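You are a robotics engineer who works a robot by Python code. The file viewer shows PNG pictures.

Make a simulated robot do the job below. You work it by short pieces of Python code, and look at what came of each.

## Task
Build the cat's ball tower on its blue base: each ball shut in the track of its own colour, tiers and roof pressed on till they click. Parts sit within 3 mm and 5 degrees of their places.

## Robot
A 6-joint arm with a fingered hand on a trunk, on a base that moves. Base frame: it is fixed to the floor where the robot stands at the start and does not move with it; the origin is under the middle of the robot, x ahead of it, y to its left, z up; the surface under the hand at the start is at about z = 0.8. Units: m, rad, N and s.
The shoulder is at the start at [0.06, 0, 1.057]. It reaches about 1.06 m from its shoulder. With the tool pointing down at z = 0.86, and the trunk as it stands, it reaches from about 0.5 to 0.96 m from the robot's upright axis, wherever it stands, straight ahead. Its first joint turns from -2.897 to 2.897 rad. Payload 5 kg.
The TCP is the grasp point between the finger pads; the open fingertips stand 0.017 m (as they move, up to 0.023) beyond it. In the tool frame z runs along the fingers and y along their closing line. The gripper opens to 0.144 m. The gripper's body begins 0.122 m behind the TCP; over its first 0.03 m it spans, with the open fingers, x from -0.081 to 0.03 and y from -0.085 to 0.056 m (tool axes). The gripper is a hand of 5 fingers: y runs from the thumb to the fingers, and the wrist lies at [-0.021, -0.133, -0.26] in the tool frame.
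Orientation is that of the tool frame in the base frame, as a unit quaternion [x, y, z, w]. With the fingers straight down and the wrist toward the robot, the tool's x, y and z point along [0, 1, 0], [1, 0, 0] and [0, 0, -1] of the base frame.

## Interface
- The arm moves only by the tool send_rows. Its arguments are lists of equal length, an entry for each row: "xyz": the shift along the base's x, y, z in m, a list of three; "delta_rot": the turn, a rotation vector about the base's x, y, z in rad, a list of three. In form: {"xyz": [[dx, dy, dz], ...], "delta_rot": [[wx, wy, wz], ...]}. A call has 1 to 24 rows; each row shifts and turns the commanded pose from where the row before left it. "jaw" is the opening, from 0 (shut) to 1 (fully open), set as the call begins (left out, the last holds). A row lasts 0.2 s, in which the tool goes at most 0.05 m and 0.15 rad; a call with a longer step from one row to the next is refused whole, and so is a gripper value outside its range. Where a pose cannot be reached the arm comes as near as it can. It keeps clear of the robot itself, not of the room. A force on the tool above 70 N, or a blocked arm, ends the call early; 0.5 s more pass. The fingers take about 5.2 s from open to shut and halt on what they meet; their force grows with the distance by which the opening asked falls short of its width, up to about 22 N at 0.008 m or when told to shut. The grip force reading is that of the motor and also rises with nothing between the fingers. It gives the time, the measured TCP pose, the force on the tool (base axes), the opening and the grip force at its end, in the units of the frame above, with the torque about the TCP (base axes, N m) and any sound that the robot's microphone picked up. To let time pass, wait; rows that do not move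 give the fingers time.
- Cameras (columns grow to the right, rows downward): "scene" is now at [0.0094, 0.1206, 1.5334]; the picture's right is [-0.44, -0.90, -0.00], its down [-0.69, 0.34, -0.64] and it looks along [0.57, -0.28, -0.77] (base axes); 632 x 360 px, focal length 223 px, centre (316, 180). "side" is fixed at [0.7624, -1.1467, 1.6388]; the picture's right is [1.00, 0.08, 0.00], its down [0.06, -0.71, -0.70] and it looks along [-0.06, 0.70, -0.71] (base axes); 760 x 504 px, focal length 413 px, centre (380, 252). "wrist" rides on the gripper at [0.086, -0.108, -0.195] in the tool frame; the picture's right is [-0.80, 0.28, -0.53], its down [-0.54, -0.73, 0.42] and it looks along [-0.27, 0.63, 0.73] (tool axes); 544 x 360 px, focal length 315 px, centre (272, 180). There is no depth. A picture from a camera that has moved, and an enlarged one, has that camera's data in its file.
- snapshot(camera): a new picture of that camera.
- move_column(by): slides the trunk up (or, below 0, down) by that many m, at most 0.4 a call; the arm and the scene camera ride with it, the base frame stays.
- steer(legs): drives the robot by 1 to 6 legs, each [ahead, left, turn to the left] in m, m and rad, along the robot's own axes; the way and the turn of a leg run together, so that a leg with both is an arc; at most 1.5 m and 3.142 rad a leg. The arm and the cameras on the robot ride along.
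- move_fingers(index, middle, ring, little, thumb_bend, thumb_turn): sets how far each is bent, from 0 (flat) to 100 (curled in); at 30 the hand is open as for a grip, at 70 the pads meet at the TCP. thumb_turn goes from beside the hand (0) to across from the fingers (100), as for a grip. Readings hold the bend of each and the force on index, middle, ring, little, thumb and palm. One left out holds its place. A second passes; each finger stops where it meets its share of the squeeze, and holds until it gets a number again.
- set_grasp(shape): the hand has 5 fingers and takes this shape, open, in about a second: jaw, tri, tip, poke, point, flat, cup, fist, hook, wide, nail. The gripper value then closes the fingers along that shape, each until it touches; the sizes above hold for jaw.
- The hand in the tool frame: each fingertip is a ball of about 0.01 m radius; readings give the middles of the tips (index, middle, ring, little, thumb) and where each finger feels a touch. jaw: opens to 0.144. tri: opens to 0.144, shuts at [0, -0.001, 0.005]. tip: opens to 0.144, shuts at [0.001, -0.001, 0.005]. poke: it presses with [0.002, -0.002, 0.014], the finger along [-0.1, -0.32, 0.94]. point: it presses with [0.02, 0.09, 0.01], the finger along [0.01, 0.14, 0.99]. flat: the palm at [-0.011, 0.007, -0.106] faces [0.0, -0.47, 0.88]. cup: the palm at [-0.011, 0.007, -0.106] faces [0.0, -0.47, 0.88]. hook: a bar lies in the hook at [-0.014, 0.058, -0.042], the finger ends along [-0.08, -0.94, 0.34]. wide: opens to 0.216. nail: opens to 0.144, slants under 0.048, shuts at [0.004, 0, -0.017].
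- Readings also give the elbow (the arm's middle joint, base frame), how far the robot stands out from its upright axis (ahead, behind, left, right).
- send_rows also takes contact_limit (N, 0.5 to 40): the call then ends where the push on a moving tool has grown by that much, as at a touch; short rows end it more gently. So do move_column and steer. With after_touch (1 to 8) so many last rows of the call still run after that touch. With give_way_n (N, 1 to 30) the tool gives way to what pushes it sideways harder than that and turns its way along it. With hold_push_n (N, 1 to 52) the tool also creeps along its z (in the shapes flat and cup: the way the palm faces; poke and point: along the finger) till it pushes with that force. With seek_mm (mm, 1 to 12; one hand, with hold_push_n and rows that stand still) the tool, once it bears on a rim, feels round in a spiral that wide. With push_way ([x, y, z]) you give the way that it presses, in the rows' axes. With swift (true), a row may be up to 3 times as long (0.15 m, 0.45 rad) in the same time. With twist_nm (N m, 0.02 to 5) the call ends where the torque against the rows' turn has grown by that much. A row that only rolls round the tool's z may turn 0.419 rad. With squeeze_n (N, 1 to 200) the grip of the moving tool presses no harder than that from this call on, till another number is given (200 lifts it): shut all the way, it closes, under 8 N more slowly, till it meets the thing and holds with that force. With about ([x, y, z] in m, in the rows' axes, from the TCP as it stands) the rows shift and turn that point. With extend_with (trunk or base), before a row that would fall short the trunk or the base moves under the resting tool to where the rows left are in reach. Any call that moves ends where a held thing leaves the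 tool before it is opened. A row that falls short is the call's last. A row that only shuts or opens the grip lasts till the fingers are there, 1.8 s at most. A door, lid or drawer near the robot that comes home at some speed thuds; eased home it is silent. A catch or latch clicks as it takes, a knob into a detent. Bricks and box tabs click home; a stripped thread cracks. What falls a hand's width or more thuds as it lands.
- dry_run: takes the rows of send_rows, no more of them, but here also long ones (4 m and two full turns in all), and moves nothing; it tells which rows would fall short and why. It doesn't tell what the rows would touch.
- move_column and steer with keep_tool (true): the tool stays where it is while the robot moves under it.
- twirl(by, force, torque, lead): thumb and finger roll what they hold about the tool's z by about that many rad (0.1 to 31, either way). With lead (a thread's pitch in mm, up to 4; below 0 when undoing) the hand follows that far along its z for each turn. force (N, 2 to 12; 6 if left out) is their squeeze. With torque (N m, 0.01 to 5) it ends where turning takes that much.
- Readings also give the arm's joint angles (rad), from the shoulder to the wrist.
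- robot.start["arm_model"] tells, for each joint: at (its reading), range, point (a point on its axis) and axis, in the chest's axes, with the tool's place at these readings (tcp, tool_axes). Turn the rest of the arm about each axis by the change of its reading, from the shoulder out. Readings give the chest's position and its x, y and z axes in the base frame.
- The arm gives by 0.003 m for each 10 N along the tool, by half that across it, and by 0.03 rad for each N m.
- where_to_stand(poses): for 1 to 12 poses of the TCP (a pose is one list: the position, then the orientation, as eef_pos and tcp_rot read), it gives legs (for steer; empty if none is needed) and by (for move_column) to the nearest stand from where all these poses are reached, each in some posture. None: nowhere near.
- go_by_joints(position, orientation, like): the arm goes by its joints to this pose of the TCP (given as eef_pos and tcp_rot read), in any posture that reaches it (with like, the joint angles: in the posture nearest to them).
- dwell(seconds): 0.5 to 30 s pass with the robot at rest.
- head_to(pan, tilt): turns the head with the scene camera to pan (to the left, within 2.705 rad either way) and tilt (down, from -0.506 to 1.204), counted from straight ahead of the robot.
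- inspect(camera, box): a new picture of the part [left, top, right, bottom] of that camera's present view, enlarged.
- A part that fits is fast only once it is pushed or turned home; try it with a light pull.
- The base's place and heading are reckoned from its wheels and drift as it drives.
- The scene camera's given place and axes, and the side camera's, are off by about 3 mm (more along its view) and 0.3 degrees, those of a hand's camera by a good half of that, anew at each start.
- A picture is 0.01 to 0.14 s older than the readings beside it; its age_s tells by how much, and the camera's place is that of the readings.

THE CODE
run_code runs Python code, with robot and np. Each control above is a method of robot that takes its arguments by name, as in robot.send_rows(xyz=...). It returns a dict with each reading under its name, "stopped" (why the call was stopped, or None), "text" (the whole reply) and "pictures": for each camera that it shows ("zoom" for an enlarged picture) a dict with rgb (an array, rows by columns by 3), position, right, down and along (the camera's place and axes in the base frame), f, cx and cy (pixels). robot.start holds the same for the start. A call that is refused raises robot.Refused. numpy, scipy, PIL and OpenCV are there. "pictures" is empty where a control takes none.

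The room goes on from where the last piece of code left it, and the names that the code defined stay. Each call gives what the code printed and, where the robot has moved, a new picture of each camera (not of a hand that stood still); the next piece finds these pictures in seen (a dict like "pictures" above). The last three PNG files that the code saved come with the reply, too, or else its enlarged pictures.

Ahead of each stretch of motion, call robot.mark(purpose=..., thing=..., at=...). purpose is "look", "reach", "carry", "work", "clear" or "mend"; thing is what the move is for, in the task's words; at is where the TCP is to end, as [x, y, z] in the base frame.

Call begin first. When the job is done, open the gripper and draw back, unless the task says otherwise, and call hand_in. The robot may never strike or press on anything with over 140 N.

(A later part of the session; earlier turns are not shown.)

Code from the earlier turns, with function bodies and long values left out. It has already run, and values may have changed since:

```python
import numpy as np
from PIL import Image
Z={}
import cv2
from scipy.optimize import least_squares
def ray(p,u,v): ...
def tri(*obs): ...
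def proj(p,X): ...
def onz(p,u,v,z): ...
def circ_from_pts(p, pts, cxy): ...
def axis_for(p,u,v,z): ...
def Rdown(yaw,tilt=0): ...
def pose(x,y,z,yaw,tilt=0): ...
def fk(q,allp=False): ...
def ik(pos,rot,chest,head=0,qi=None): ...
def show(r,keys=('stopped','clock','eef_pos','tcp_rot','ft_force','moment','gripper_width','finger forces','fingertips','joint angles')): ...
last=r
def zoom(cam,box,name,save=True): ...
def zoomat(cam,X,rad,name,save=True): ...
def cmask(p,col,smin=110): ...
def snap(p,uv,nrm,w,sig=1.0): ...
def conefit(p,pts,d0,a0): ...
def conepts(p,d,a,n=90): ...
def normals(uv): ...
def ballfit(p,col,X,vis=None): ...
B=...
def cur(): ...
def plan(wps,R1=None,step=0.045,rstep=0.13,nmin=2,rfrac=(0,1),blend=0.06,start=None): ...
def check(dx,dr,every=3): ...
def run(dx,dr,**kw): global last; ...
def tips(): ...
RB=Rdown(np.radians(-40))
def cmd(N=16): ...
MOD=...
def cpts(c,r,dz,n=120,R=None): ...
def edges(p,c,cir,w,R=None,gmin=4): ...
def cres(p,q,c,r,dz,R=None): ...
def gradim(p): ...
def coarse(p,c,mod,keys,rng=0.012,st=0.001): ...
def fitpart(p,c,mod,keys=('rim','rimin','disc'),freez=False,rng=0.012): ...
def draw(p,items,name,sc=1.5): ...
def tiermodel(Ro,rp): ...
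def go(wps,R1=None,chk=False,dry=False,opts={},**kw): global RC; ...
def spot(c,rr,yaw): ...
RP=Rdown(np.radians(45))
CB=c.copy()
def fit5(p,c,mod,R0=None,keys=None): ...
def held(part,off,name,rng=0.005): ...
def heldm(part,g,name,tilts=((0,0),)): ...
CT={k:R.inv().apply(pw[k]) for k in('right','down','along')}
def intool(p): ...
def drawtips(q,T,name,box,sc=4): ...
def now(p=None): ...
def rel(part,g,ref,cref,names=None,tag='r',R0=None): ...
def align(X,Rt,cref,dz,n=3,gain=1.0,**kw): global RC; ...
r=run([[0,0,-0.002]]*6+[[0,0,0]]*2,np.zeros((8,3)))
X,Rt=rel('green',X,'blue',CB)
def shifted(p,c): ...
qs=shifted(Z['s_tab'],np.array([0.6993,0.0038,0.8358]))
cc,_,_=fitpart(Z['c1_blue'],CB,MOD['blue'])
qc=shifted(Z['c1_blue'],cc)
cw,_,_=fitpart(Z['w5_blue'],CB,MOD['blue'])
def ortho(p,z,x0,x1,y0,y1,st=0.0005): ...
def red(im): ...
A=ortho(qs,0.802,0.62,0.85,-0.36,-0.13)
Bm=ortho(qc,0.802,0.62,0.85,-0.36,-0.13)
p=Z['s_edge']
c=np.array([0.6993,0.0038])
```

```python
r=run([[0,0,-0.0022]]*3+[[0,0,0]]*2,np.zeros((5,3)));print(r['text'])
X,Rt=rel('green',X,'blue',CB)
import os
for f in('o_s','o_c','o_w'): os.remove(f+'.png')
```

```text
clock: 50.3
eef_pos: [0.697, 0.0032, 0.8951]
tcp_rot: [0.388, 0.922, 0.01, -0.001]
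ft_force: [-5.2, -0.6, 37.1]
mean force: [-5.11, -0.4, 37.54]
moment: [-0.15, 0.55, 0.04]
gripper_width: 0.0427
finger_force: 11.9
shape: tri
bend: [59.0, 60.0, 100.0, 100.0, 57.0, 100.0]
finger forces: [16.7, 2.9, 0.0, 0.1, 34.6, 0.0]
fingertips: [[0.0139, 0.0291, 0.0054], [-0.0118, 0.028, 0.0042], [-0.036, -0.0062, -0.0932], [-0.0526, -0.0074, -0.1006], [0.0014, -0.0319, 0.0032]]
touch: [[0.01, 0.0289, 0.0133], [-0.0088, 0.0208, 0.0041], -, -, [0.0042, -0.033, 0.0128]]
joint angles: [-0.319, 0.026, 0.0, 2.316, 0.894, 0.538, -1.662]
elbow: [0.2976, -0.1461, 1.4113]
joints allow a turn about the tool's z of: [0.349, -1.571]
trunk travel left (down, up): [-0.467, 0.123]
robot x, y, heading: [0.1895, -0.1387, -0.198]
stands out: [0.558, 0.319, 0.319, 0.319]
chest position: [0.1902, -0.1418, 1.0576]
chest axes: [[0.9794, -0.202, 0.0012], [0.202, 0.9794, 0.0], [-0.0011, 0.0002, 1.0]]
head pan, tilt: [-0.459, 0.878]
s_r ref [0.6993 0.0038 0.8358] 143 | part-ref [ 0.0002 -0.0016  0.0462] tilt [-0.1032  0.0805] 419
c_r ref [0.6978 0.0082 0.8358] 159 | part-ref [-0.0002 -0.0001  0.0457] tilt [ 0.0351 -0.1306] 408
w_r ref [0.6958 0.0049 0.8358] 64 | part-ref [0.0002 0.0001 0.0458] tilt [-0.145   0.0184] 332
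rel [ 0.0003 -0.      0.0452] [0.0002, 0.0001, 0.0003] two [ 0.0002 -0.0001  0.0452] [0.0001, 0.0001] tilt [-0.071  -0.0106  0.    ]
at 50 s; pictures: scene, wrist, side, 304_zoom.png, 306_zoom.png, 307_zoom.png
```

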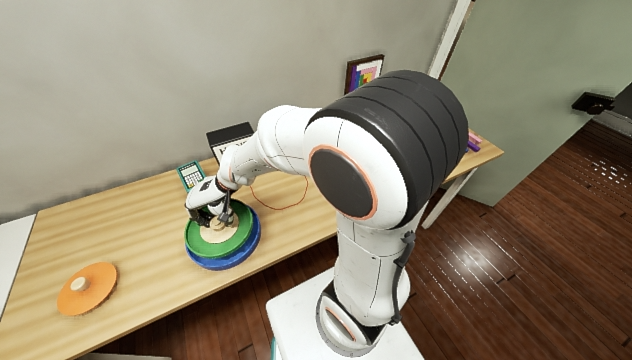

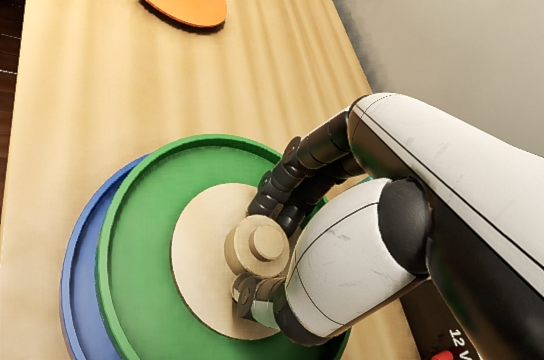

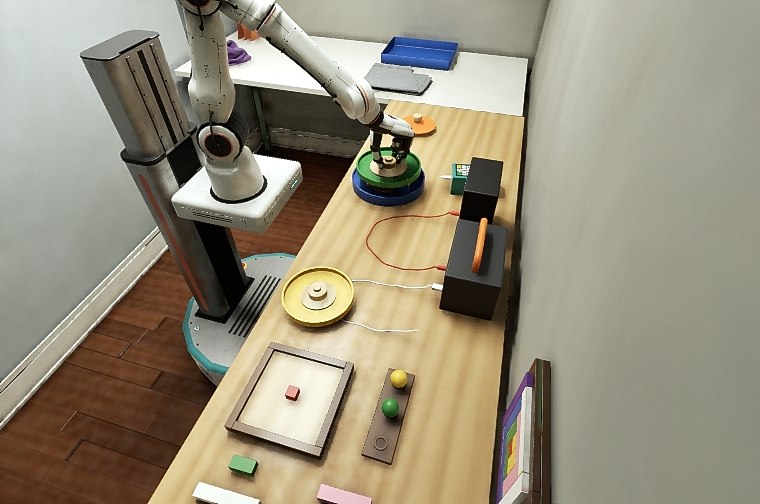

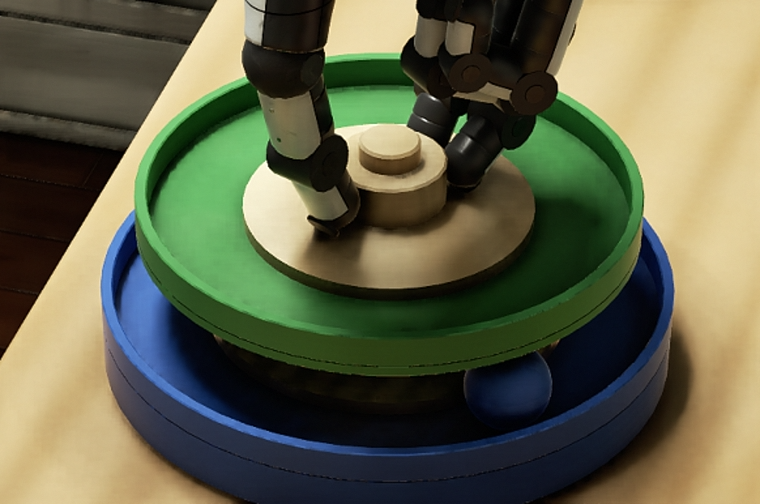

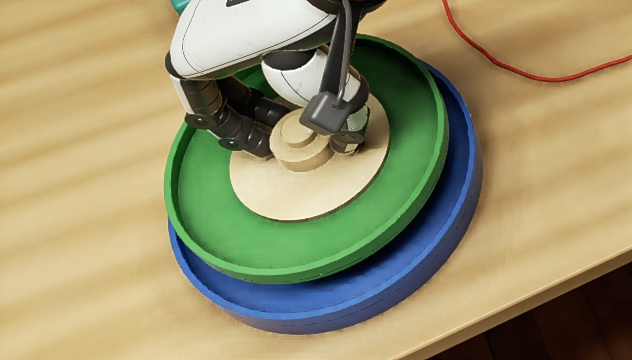

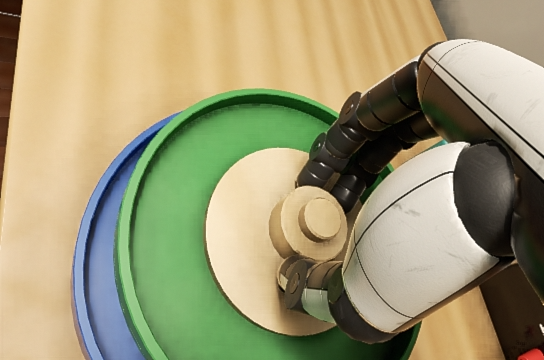

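```python
CG2=CB+[0,0,0.045]
robot.mark(purpose='clear',thing='green tier',at=[CB[0],CB[1],0.90])
r=run([[0,0,0.008]]*2,np.zeros((2,3)));show(r,('stopped','eef_pos','ft_force'))
r=run([[0,0,0],[0,0,0.0005],[0,0,0.004]],np.zeros((3,3)),jaw=0.42);show(r,('stopped','eef_pos','ft_force','gripper_width','finger forces'))
assert max(r['finger forces'])<1
g=np.array([0.7535,-0.7835,0.8323])
robot.mark(purpose='reach',thing='green ball',at=g.tolist())
r=go([[CB[0],CB[1],0.975],[g[0],g[1],0.95],[g[0],g[1],0.872]],RB,chk=True,opts=dict(step=0.049,blend=0.08,rfrac=(0.05,0.93)));show(r)
def seeball(col,name):
    p=zoomat('wrist',B[col],0.05,name,False);q=intool(p);v=p['rgb'].copy();P,R=now(p)
    ob,a=ballfit(q,col,R.inv().apply(B[col]-P),v);o,d=ray(*ob);Image.fromarray(v).save('ball.png')
    t=o+d*0.018/np.sin(a);print('in tool',t,'world',P+R.apply(t),'now',P,'cmd',cmd(8)[0]);return t
t=seeball('green','w20')
```

```text
stopped None
eef_pos [0.6984, 0.0013, 0.8951]
ft_force [-0.5, 0.3, -1.3]
stopped None
eef_pos [0.6978, 0.0027, 0.9001]
ft_force [-0.2, 0.7, 1.1]
gripper_width 0.0601
finger forces [0.0, 0.0, 0.0, 0.0, 0.0, 0.0]
0 [0.6978 0.003  0.913 ] [-0.32 -0.02  2.31  0.82  0.56 -1.6 ] 0.0
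3 [ 0.7038 -0.0782  0.9734] [-0.14 -0.15  2.28  0.57  0.7  -1.39] 0.0
6 [ 0.7142 -0.2226  0.9689] [ 0.18 -0.11  2.24  0.58  0.72 -1.45] 0.0
9 [ 0.7246 -0.3671  0.9643] [ 0.42  0.04  2.1   0.57  0.71 -1.41] 0.0
12 [ 0.735  -0.5115  0.9597] [ 0.59  0.24  1.86  0.49  0.67 -1.23] 0.0
15 [ 0.7454 -0.656   0.9551] [ 0.69  0.49  1.52  0.29  0.67 -0.91] 0.0
18 [ 0.7545 -0.7816  0.9148] [ 0.76  0.8   1.12  0.08  0.71 -0.61] 0.0
20 [ 0.7546 -0.7829  0.8731] [ 0.76  0.85  1.14  0.13  0.63 -0.62] 0.0
rows 21
stopped None
clock 58.4
eef_pos [0.757, -0.7822, 0.8746]
tcp_rot [0.907, 0.42, 0.0, 0.0]
ft_force [-0.1, 0.2, -0.4]
moment [-0.02, 0.0, 0.0]
gripper_width 0.06
finger forces [0.0, 0.0, 0.0, 0.1, 0.0, 0.0]
fingertips [[0.0129, 0.0413, 0.0056], [-0.0128, 0.0399, 0.0059], [-0.0346, -0.0103, -0.0781], [-0.0509, -0.0117, -0.0885], [0.0014, -0.0426, 0.0035]]
joint angles [0.759, 0.834, 0.0, 1.152, 0.143, 0.63, -0.632]
in tool [-0.003  -0.0012  0.0463] world [ 0.7524 -0.7837  0.8272] now [ 0.7552 -0.7822  0.8736] cmd [ 0.7542 -0.783   0.8719]
at 58 s; pictures: scene, wrist, side, ball.png
```

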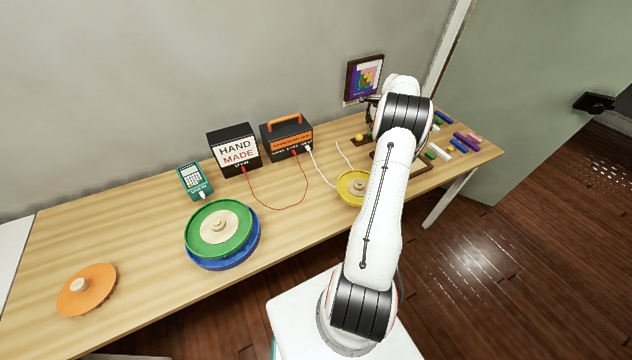

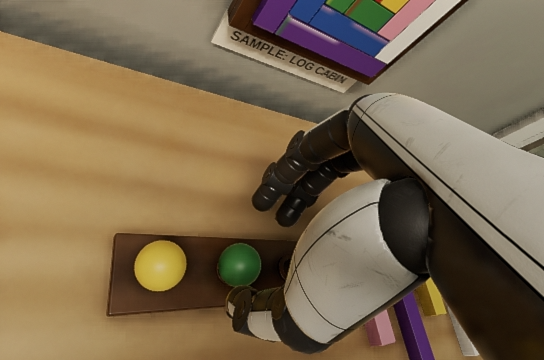

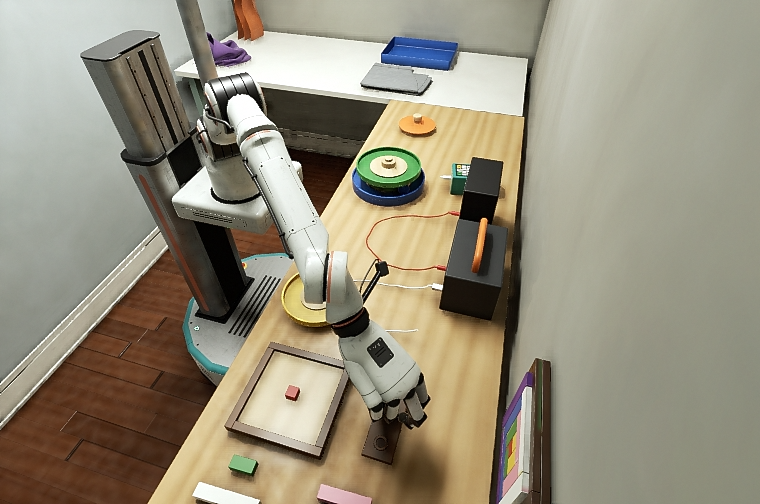

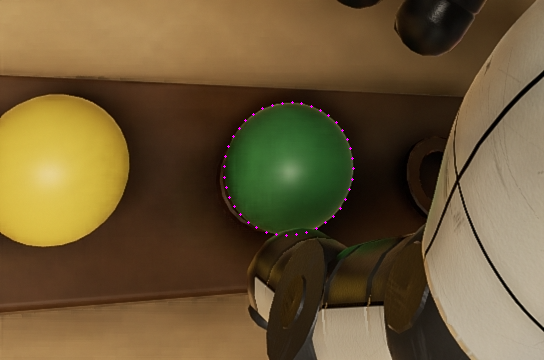

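```python
BH=np.array([-0.0002,0.0007,0.0045])
def takeball(col,t):
    P,R=now();d=R.apply(t-BH)
    r=run(np.outer([0.3,0.4,0.22,0.08],d),np.zeros((4,3)));show(r,('stopped','eef_pos','ft_force','finger forces'))
    t=seeball(col,'wb');P,R=now();d=R.apply(t-BH)
    assert np.linalg.norm(d)<0.005
    if np.linalg.norm(d)<0.001: d=d*0
    r=run([d*0.8]+[[0,0,0]]*6,np.zeros((7,3)),jaw=0.12,squeeze_n=8);show(r);print(r.get('touch'))
    return seeball(col,'wb')
t=takeball('green',t)
```

```text
stopped None
eef_pos [0.7512, -0.7825, 0.8318]
ft_force [-0.3, 0.4, -1.0]
finger forces [0.0, 0.0, 0.0, 0.0, 0.0, 0.0]
in tool [-0.0006  0.0031  0.0022] world [ 0.7524 -0.7845  0.8253] now [ 0.7504 -0.782   0.8275] cmd [ 0.7509 -0.7839  0.8302]
stopped None
clock 61.5
eef_pos [0.7528, -0.7847, 0.8319]
tcp_rot [0.907, 0.42, 0.0, 0.0]
ft_force [0.1, -0.1, 0.3]
moment [-0.03, 0.01, -0.01]
gripper_width 0.0283
finger forces [4.5, 2.8, 0.0, 0.1, 7.3, 0.1]
fingertips [[0.0131, 0.0217, 0.0068], [-0.0118, 0.0219, 0.0051], [-0.0347, -0.0088, -0.0889], [-0.0515, -0.0097, -0.0973], [-0.0002, -0.0269, 0.0043]]
joint angles [0.764, 0.885, 0.0, 1.175, 0.213, 0.553, -0.67]
[[0.0085, 0.0149, 0.0052], [-0.0084, 0.0146, 0.004], None, None, [-0.0002, -0.0187, 0.0029]]
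in tool [ 0.0012 -0.0004  0.0036] world [ 0.752  -0.7828  0.8264] now [ 0.7515 -0.784   0.83  ] cmd [ 0.7521 -0.7855  0.8329]
at 61 s; pictures: scene, wrist, side, ball.png
```

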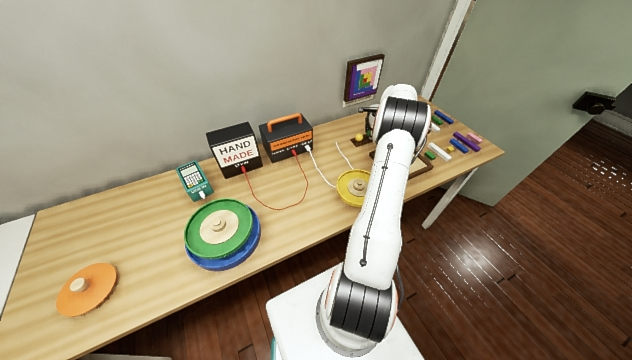

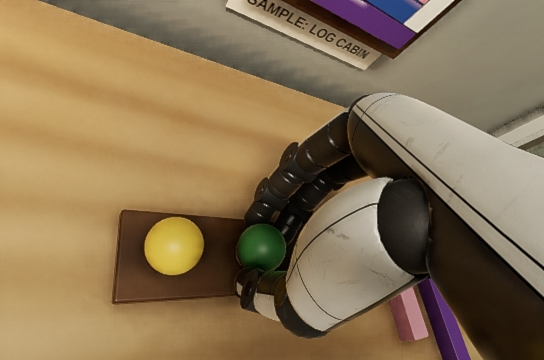

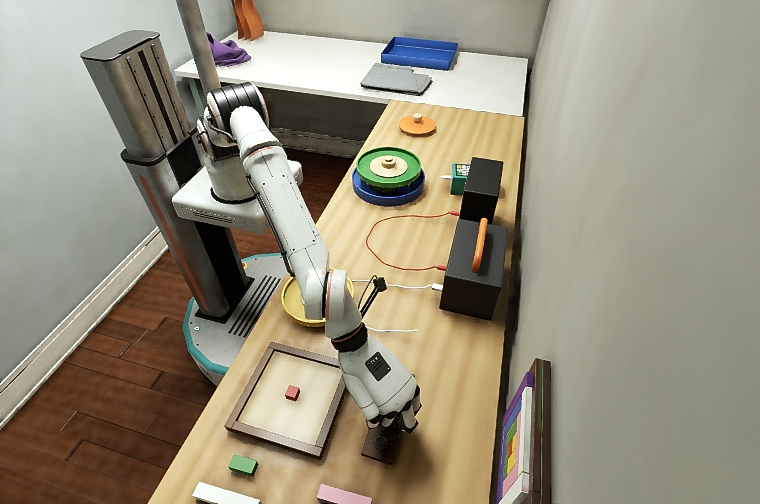

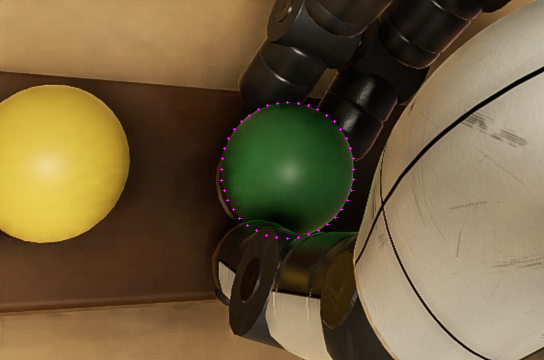

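```python
sp=spot(CB,0.080,45)
robot.mark(purpose='carry',thing='green ball',at=[sp[0],sp[1],0.891])
r=go([[0.752,-0.785,0.945],[sp[0],sp[1],0.975],[sp[0],sp[1],0.92]],RP,opts=dict(step=0.049,blend=0.07,rfrac=(0.05,0.95)));show(r)
def seepart(part,g,name,rng=0.008):
    p=zoom('wrist',[0,0,544,360],name,False);P,R=now(p)
    q=dict(p);q['position']=P+R.apply(CT['position'])
    for k in('right','down','along'): q[k]=R.apply(CT[k])
    best=None
    for dz in(-0.003,0,0.003):
        c,n,e=fitpart(q,np.array(g)+[0,0,dz],MOD[part],rng=rng)
        c,n,e=fitpart(q,c,MOD[part],keys=MOD[part].keys(),freez=True,rng=0)
        if best is None or n>best[1]: best=(c,n)
    c,n=best;draw(q,[(c,MOD[part])],'o1',2)
    print(part,c,n,'in tool',R.inv().apply(c-P),'now',P);return c,P,R
c,P,R=seepart('green',CG2,'w21')
ball=P+R.apply(t);print('ball radius',np.linalg.norm((ball-c)[:2]),'over rest',ball[2]-(c[2]+0.005))
```

```text
rows 20
stopped None
clock 66.5
eef_pos [0.7406, -0.0629, 0.9204]
tcp_rot [0.384, 0.923, -0.001, 0.0]
ft_force [0.0, -0.1, -0.3]
moment [-0.03, 0.0, -0.01]
gripper_width 0.0287
finger forces [4.9, 2.1, 0.0, 0.0, 7.0, 0.1]
fingertips [[0.0131, 0.0217, 0.0068], [-0.0118, 0.0219, 0.0051], [-0.0365, -0.0057, -0.0929], [-0.0537, -0.0075, -0.1003], [-0.0002, -0.0269, 0.0043]]
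joint angles [-0.159, 0.075, 0.0, 2.171, 0.695, 0.712, -1.677]
green [0.6973 0.0038 0.8786] 486 in tool [0.078  0.0166 0.0404] now [ 0.7406 -0.0633  0.9189]
ball radius 0.07866850445945071 over rest 0.031735469315381626
at 67 s; pictures: scene, wrist, side, o1.png
```

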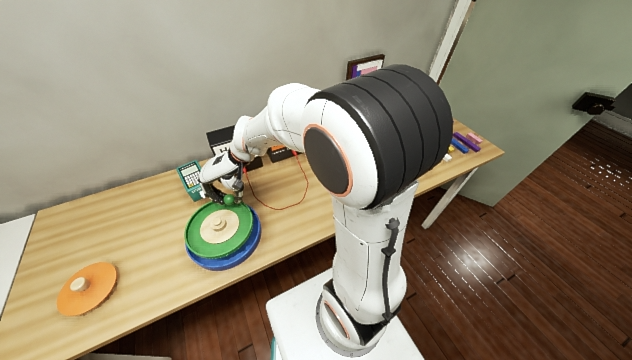

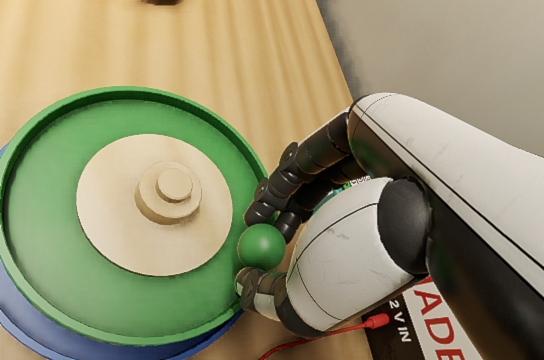

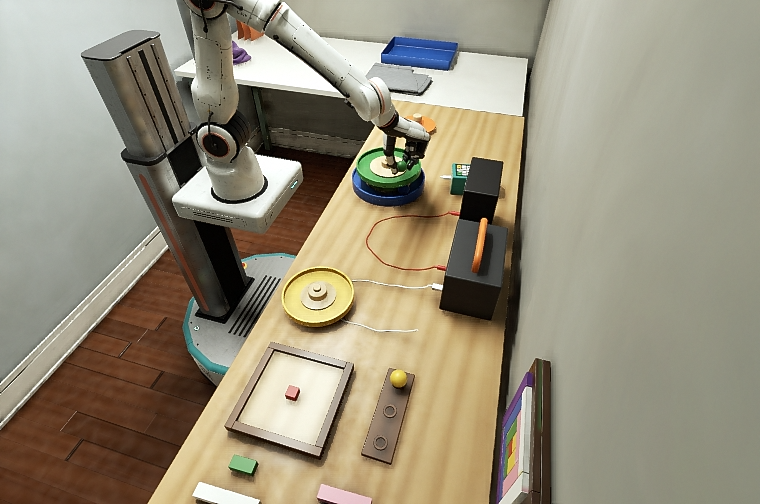

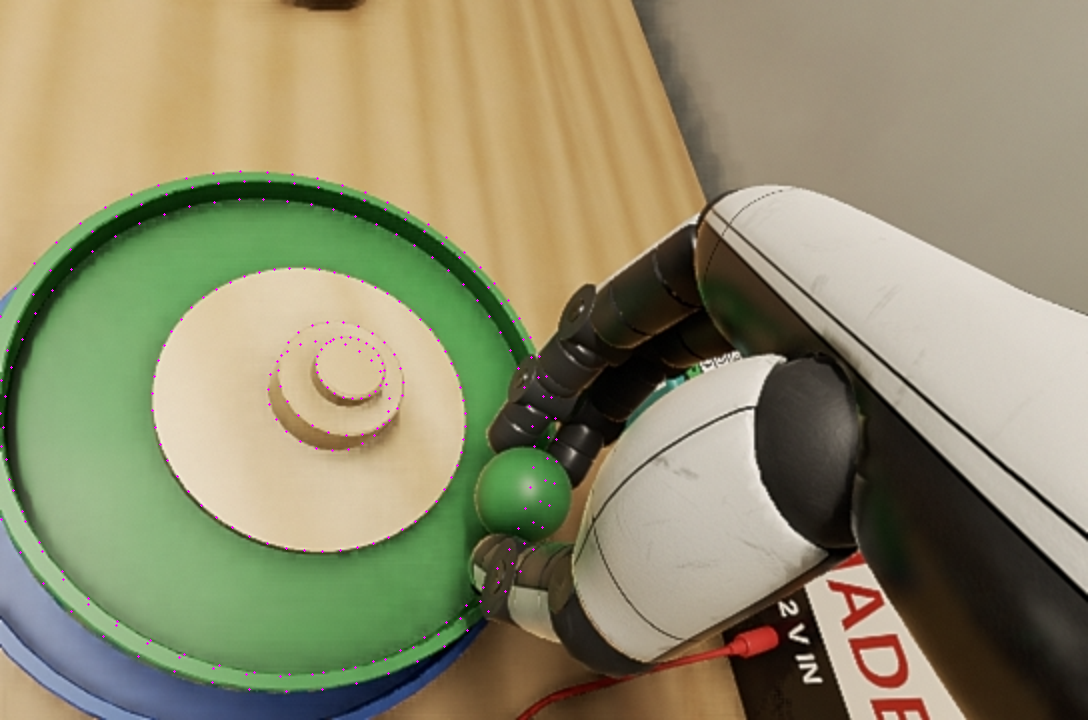

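```python
def lowerball(c,P,R,t,rr):
    ball=P+R.apply(t);u=(ball-c)[:2];n=np.linalg.norm(u);e=u/n*(rr-n);h=ball[2]-(c[2]+0.005)
    rows=[[e[0]/2,e[1]/2,-0.005]]*2;left=h-0.010+0.001
    while left>0.012: rows.append([0,0,-0.005]);left-=0.005
    k=int(np.ceil(left/0.0025));rows+=[[0,0,-left/k]]*k
    r=run(rows,np.zeros((len(rows),3)),contact_limit=2.5);show(r,('stopped','eef_pos','ft_force','finger forces'))
lowerball(c,P,R,t,0.080)
c,P,R=seepart('green',c,'w22',0.004)
ball=P+R.apply(t);print('ball radius',np.linalg.norm((ball-c)[:2]),'over rest',ball[2]-(c[2]+0.005))
zoomat('scene',ball,0.07,'c5');zoomat('side',ball,0.07,'s5');
```

```text
stopped stopped in row 9: the force on the tool changed by as much as was asked; the commanded pose now lies on the row's line, as far along as the tool got
eef_pos [0.7407, -0.064, 0.89]
ft_force [-0.1, 1.7, -0.3]
finger forces [6.3, 2.2, 0.0, 0.0, 9.0, 0.0]
green [0.6964 0.0044 0.8795] 466 in tool [0.0789 0.0159 0.0107] now [ 0.7407 -0.0628  0.8901]
ball radius 0.07931817373384478 over rest 0.001937683254626954
at 69 s; pictures: scene, wrist, side, o1.png, c5.png, s5.png
```

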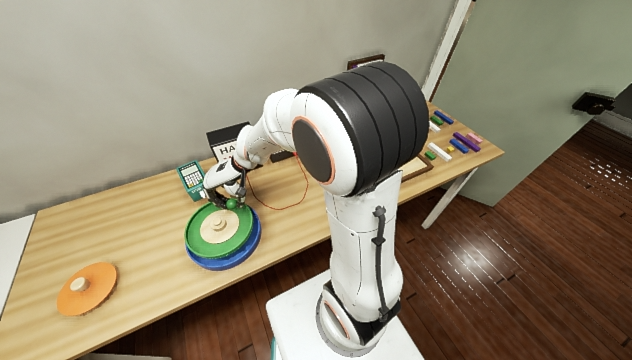

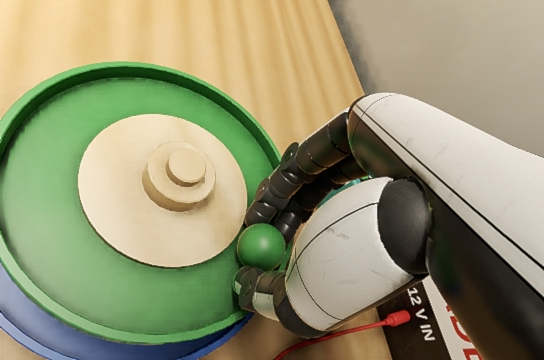

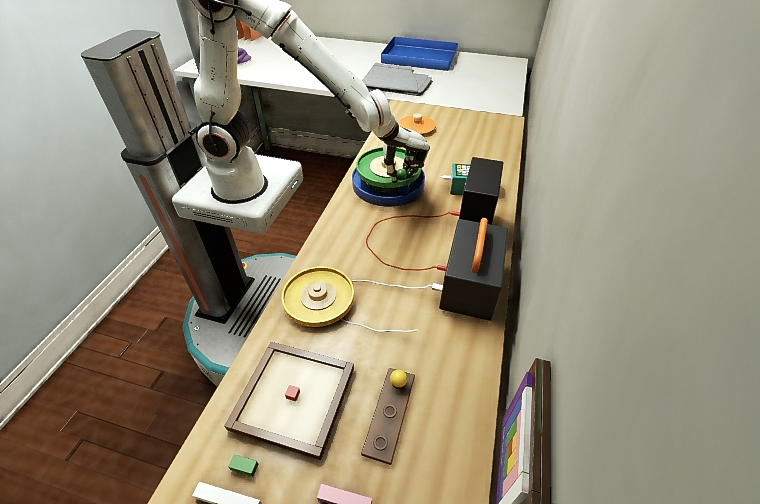

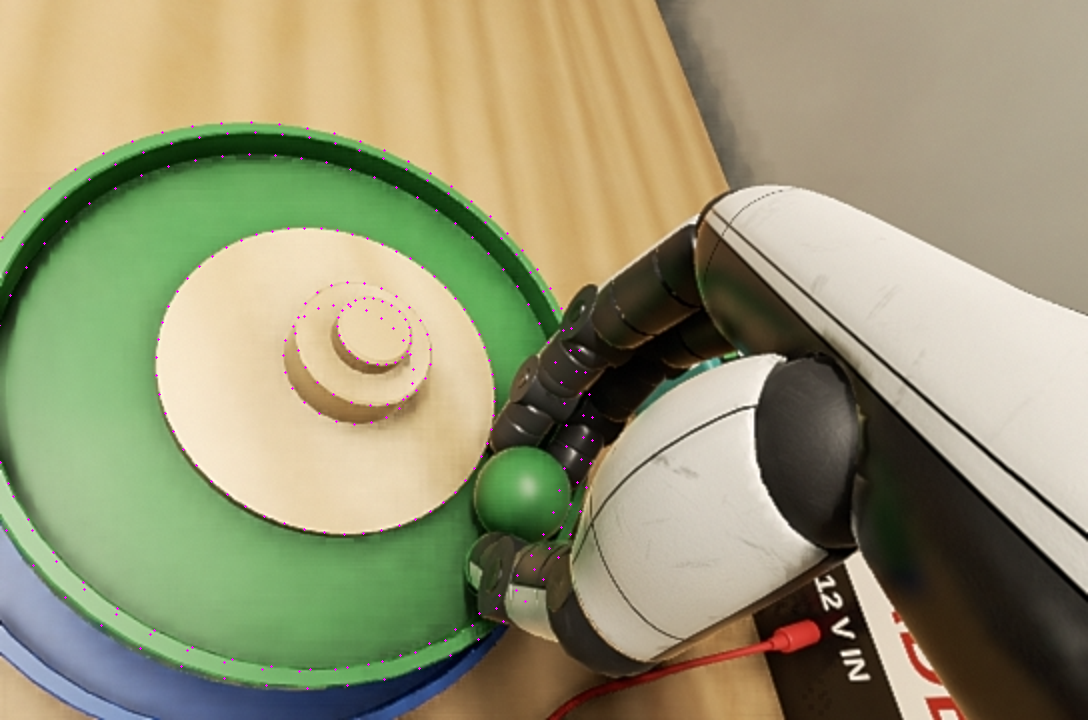

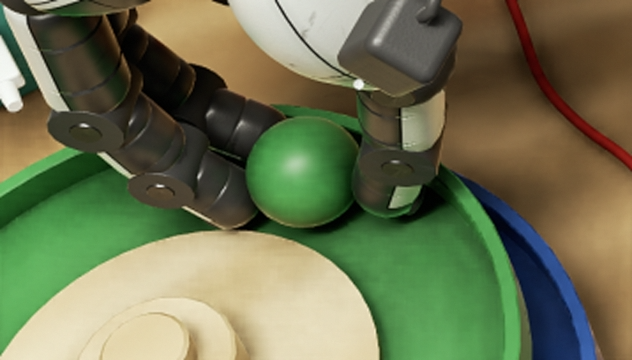

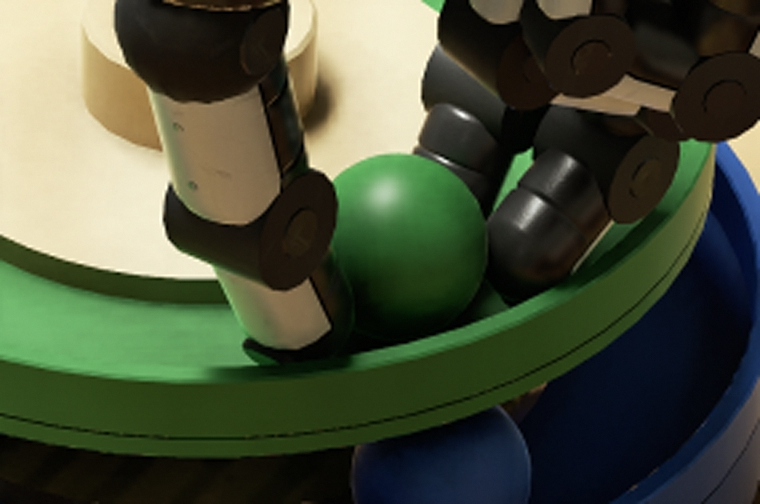

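```python
robot.mark(purpose='clear',thing='green ball',at=[sp[0],sp[1],0.92])
r=run([[0,0,0],[0,0,0.0005],[0,0,0.003],[0,0,0.009],[0,0,0.018]],np.zeros((5,3)),jaw=0.28);show(r,('stopped','eef_pos','ft_force','gripper_width','finger forces'))
assert max(r['finger forces'])<1
CY=np.array([0.5538,-0.5040,0.8278]);RY=Rdown(np.radians(-8))
robot.mark(purpose='reach',thing='yellow tier',at=[CY[0],CY[1],0.843])
r=go([[sp[0],sp[1],0.965],[0.66,-0.33,0.95],[CY[0],CY[1],0.925],[CY[0],CY[1],0.878]],RY,chk=True,jaw=0.47,opts=dict(step=0.049,blend=0.1));show(r)
c,P,R=seepart('yellow',CY,'w23')
```

```text
stopped None
eef_pos [0.7406, -0.0628, 0.9199]
ft_force [-0.5, -0.3, 0.5]
gripper_width 0.0425
finger forces [0.0, 0.0, 0.1, 0.0, 0.0, 0.1]
0 [ 0.7403 -0.0626  0.9323] [-0.16  0.05  2.17  0.65  0.72 -1.62] 0.0
3 [ 0.7095 -0.1617  0.9588] [ 0.06 -0.09  2.25  0.58  0.78 -1.58] 0.0
6 [ 0.6666 -0.2946  0.9505] [ 0.4  -0.11  2.29  0.6   0.83 -1.71] 0.0
9 [ 0.6041 -0.4189  0.9364] [ 0.73 -0.05  2.27  0.62  0.86 -1.83] 0.0
12 [ 0.553  -0.5027  0.8899] [ 0.93  0.09  2.25  0.76  0.78 -1.95] 0.0
13 [ 0.553  -0.5027  0.8774] [ 0.92  0.11  2.26  0.81  0.74 -1.97] 0.0
rows 14
stopped None
clock 75.3
eef_pos [0.5558, -0.5047, 0.8807]
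tcp_rot [0.757, 0.654, -0.002, -0.003]
ft_force [0.1, -1.2, -0.5]
moment [-0.02, 0.0, 0.03]
gripper_width 0.0669
finger forces [0.0, 0.0, 0.1, 0.0, 0.0, 0.1]
fingertips [[0.0126, 0.0422, 0.0058], [-0.0131, 0.044, 0.0067], [-0.036, -0.0097, -0.0789], [-0.0524, -0.0117, -0.0882], [0.0012, -0.0444, 0.0035]]
joint angles [0.915, 0.105, 0.0, 2.253, 0.794, 0.735, -1.939]
yellow [ 0.5542 -0.5063  0.8273] 396 in tool [-0.0002 -0.0009  0.053 ] now [ 0.5557 -0.5061  0.8803]
at 75 s; pictures: scene, wrist, side, o1.png
```

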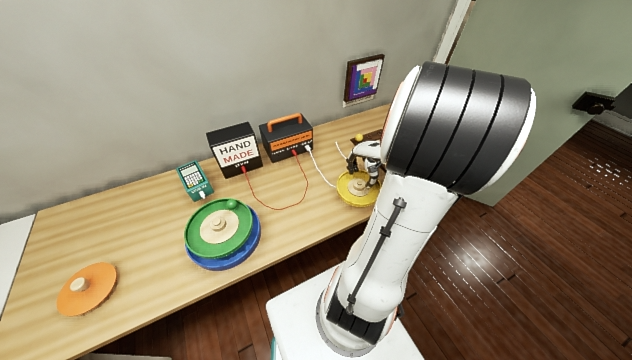

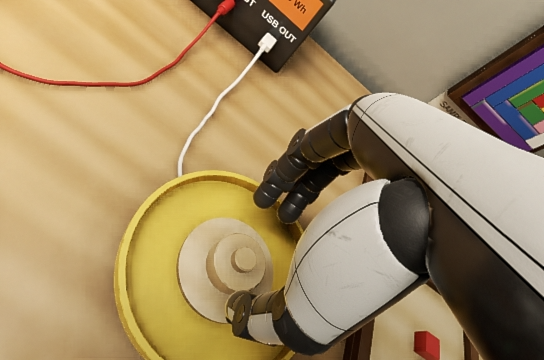

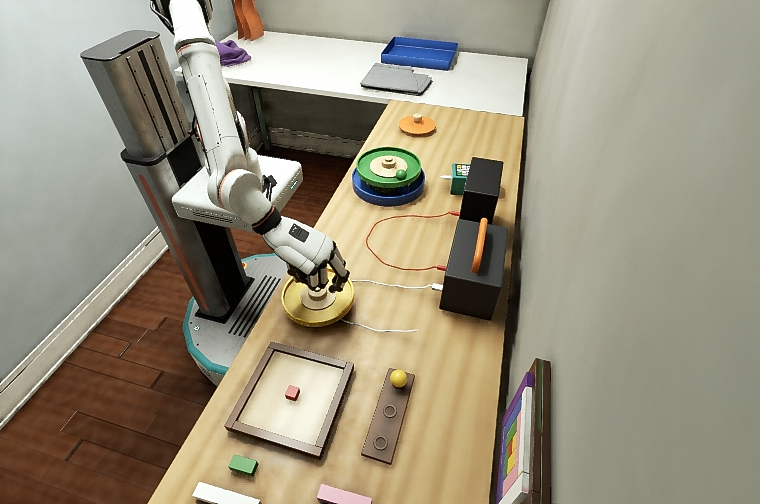

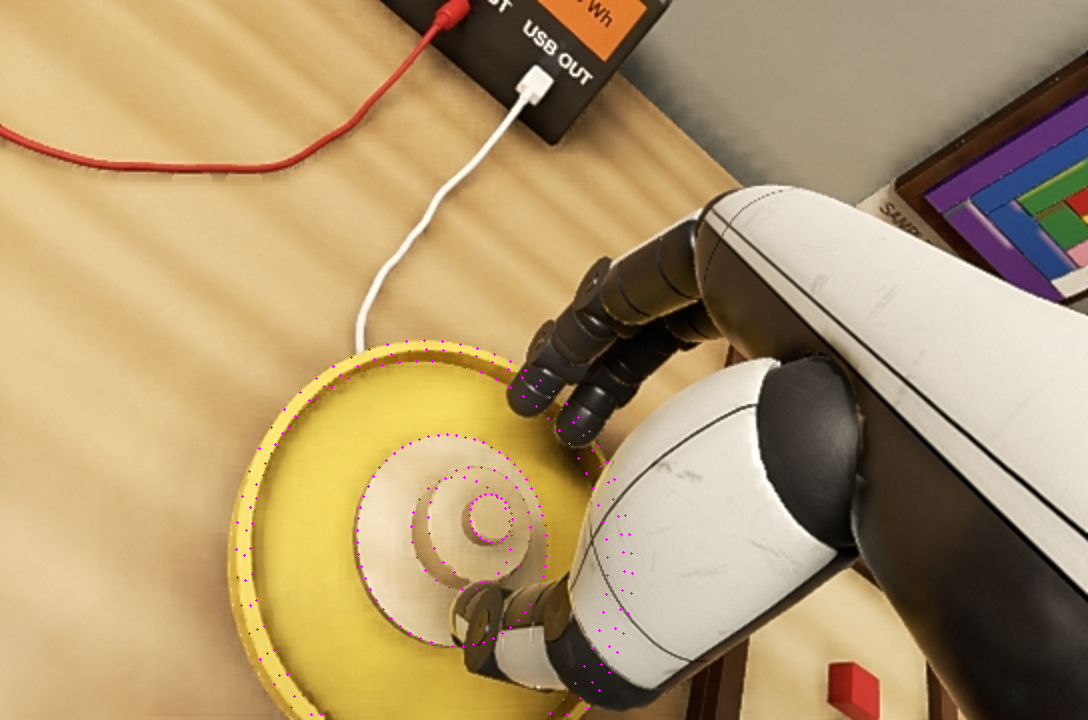

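```python
TH=np.array([0.0003,0.0005,0.0155])
d=c-(P+R.apply(TH+[0,0,0.001]))
r=run(np.outer([0.3,0.38,0.22,0.1],d),np.zeros((4,3)),jaw=0.42);show(r,('stopped','eef_pos','ft_force','finger forces'))
c,P,R=seepart('yellow',c,'w24',0.004)
```

```text
stopped None
eef_pos [0.5534, -0.5054, 0.843]
ft_force [0.1, 0.5, -0.1]
finger forces [0.1, 0.1, 0.0, 0.1, 0.0, 0.1]
yellow [ 0.5532 -0.5061  0.8266] 351 in tool [-0.001   0.0023  0.0153] now [ 0.5512 -0.5048  0.8419]
at 76 s; pictures: scene, wrist, side, o1.png
```

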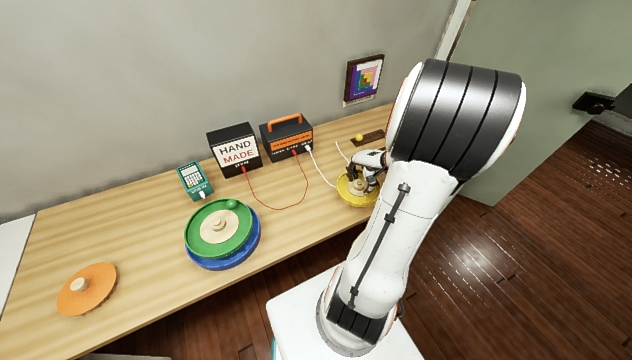

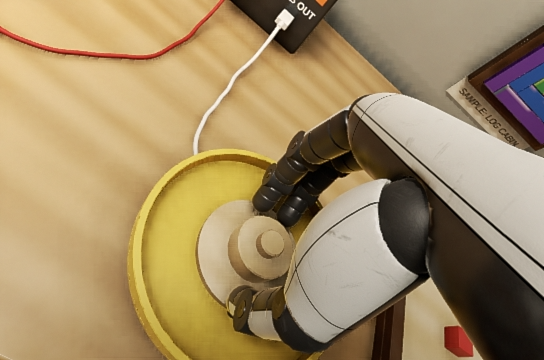

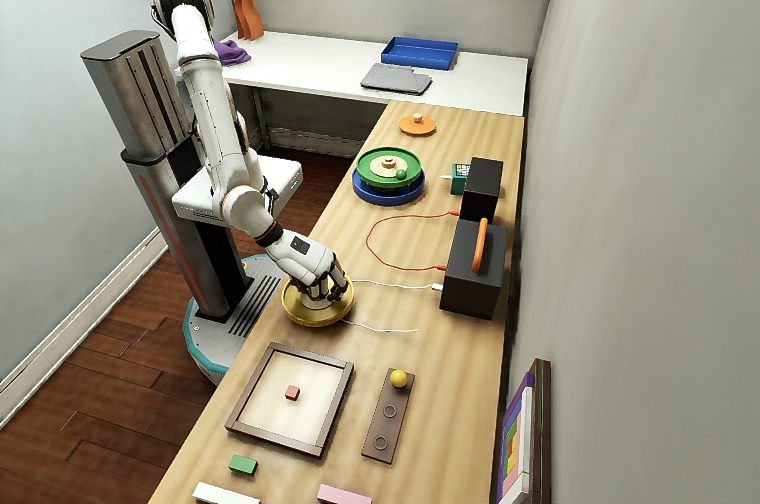

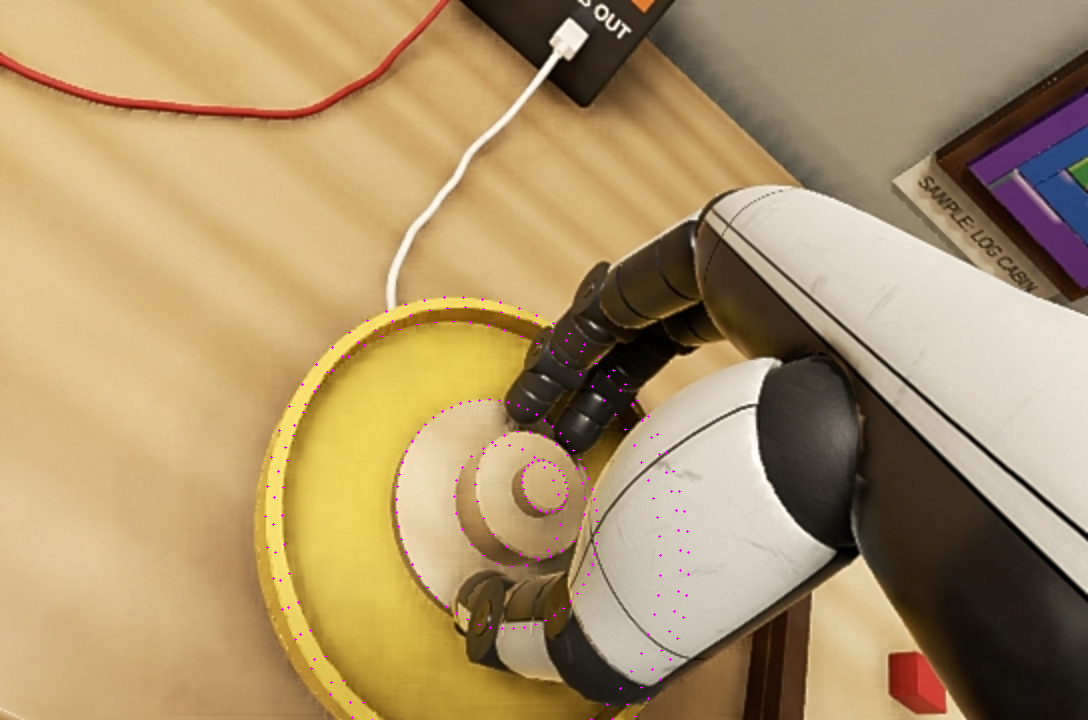

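```python
d=c-(P+R.apply(TH-[0,0,0.0004]))
r=run([d*0.9]+[[0,0,0]]*6,np.zeros((7,3)),jaw=0.24,squeeze_n=12);show(r);print(r.get('touch'))
c,P,R=seepart('yellow',c,'w25',0.004)
```

```text
stopped None
clock 78.0
eef_pos [0.5528, -0.5063, 0.8419]
tcp_rot [0.756, 0.654, 0.0, 0.0]
ft_force [-0.3, 0.7, 2.0]
moment [-0.02, -0.09, 0.01]
gripper_width 0.0429
finger forces [6.0, 3.9, 0.1, 0.1, 9.1, 0.0]
fingertips [[0.0118, 0.03, 0.0064], [-0.0136, 0.0298, 0.0046], [-0.0347, -0.009, -0.0897], [-0.0524, -0.0083, -0.0983], [-0.0003, -0.032, 0.0038]]
joint angles [0.923, 0.183, 0.0, 2.279, 0.942, 0.682, -2.093]
[[0.0089, 0.025, 0.0069], [-0.0087, 0.0241, 0.0076], None, None, [0.0023, -0.023, 0.0042]]
yellow [ 0.5557 -0.5063  0.826 ] 324 in tool [-0.0002  0.0019  0.0154] now [ 0.5539 -0.5058  0.8414]
at 78 s; pictures: scene, wrist, side, o1.png
```

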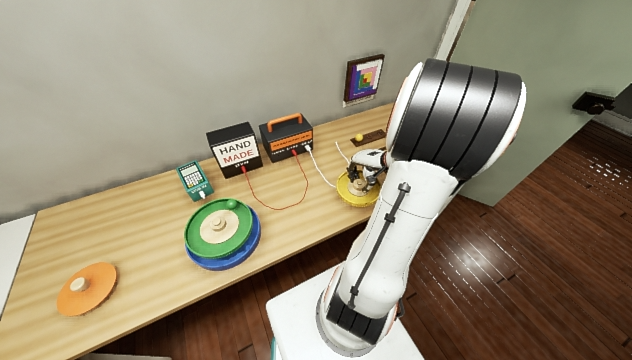

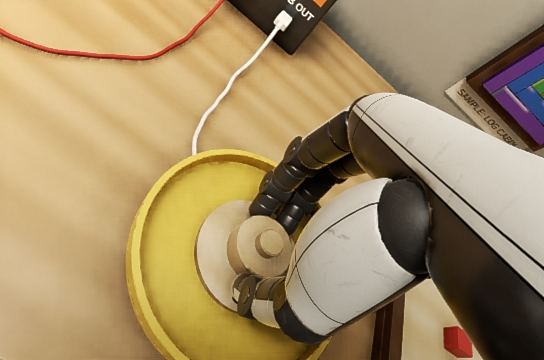

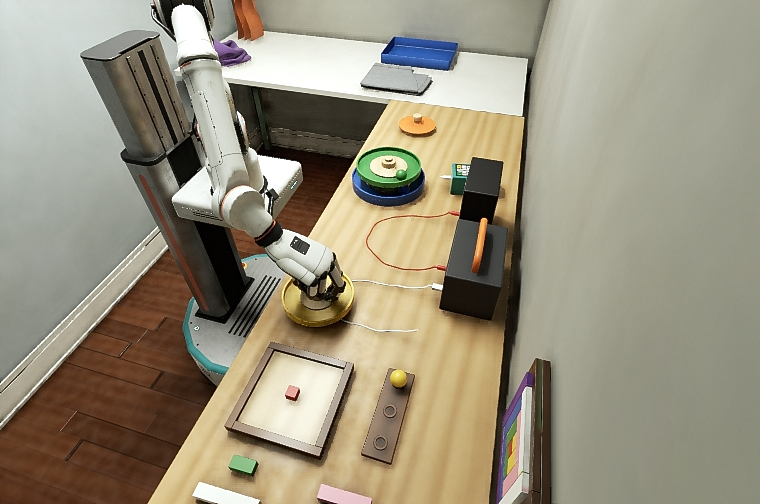

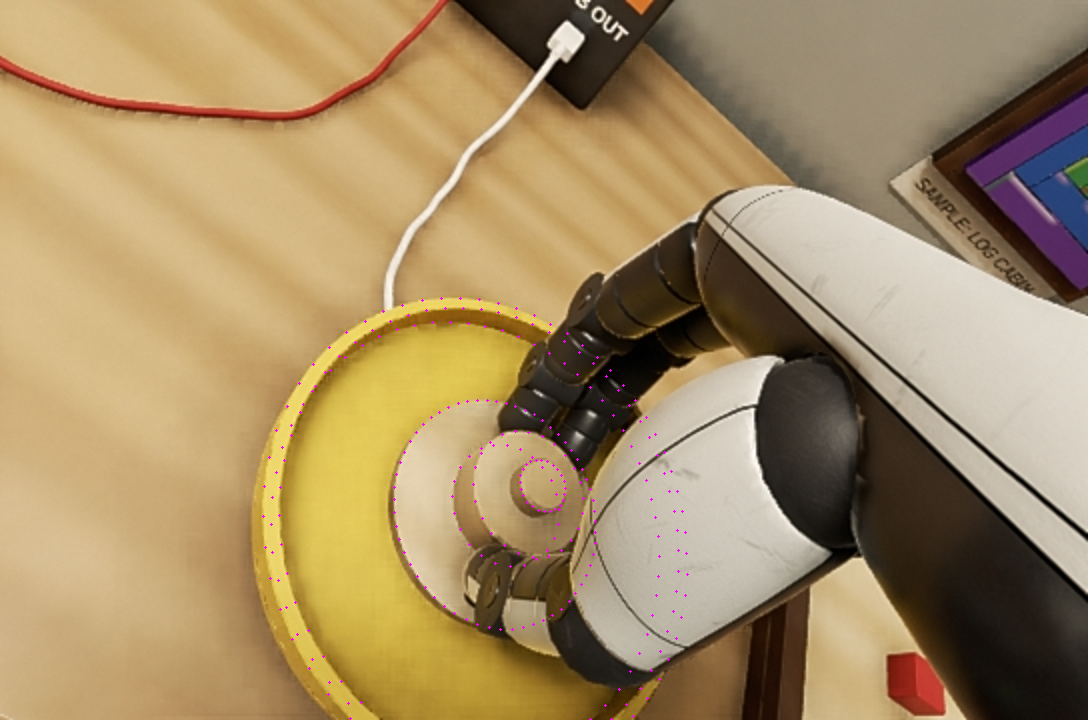

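```python
robot.mark(purpose='carry',thing='yellow tier',at=[CB[0],CB[1],0.94])
t0=np.array(last['fingertips'])[[0,1,4]]
r=run([[0,0,0.002]]*2+[[0,0,0.003],[0,0,0.005],[0,0,0.008]],np.zeros((5,3)));show(r,('stopped','eef_pos','ft_force','finger forces','fingertips'))
c,P,R=seepart('yellow',c+[0,0,0.019],'w26',0.004)
o=R.inv().apply(c-P);assert np.linalg.norm(o-TH)<0.003 and r['ft_force'][2]>-4
r=go([[0.554,-0.506,0.96],[0.66,-0.30,0.985],[CB[0],CB[1]-0.001,0.985],[CB[0],CB[1]-0.001,0.962]],RP,chk=True,opts=dict(step=0.04,blend=0.08));show(r)
P,R=now()
X,Rt=rel('yellow',P+R.apply([0.001,0.001,0.014]),'green',CG2)
```

```text
stopped None
eef_pos [0.5548, -0.5072, 0.8618]
ft_force [0.7, -0.4, -1.5]
finger forces [5.1, 4.0, 0.0, 0.1, 9.0, 0.0]
fingertips [[0.0122, 0.0314, 0.0063], [-0.0131, 0.0308, 0.0049], [-0.0362, -0.0066, -0.0926], [-0.0532, -0.0084, -0.1004], [-0.0004, -0.0317, 0.0021]]
yellow [ 0.5574 -0.5078  0.8445] 309 in tool [-0.0007  0.0025  0.0161] now [ 0.5551 -0.5067  0.8605]
0 [ 0.5549 -0.5072  0.8718] [ 0.92  0.13  2.25  0.83  0.73 -2.  ] 0.0
3 [ 0.5698 -0.4798  0.9555] [ 0.87 -0.02  2.18  0.55  0.96 -1.86] 0.0
6 [ 0.6204 -0.3816  0.9758] [ 0.64 -0.13  2.24  0.52  0.96 -1.76] 0.0
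9 [ 0.6611 -0.2768  0.9844] [ 0.37 -0.19  2.28  0.51  0.9  -1.62] 0.0
12 [ 0.6781 -0.1652  0.9855] [ 0.08 -0.23  2.31  0.5   0.83 -1.48] 0.0
15 [ 0.6917 -0.053   0.985 ] [-0.21 -0.18  2.27  0.48  0.74 -1.34] 0.0
18 [0.6983 0.0012 0.9625] [-0.33 -0.09  2.24  0.55  0.67 -1.36] 0.0
rows 19
stopped None
clock 84.3
eef_pos [0.6971, 0.0047, 0.9629]
tcp_rot [0.384, 0.923, 0.0, 0.002]
ft_force [0.4, -0.3, -1.3]
moment [-0.01, -0.04, 0.02]
gripper_width 0.0409
finger forces [5.0, 3.9, 0.0, 0.1, 8.7, 0.1]
fingertips [[0.0122, 0.0314, 0.0063], [-0.0125, 0.0306, 0.005], [-0.0362, -0.0066, -0.0926], [-0.0532, -0.0084, -0.1004], [-0.0001, -0.0311, 0.0042]]
joint angles [-0.335, -0.105, 0.0, 2.246, 0.553, 0.672, -1.36]
s_r ref [0.6993 0.0044 0.8808] 136 | part-ref [ 0.0018 -0.0012  0.0692] tilt [-0.332  -0.3457] 369
c_r ref [0.698  0.008  0.8808] 152 | part-ref [0.0009 0.0005 0.069 ] tilt [-0.1936 -0.708 ] 401
w_r ref [0.6966 0.0048 0.8808] 80 | part-ref [0.0012 0.0006 0.0686] tilt [-0.3641 -0.5879] 325
rel [0.0017 0.0006 0.068 ] [0.0, 0.0001, 0.0001] two [0.0017 0.0005 0.0681] [0.0, 0.0] tilt [-0.2966 -0.5472  0.    ]
at 84 s; pictures: scene, wrist, side, o_s.png, o_c.png, o_w.png
```

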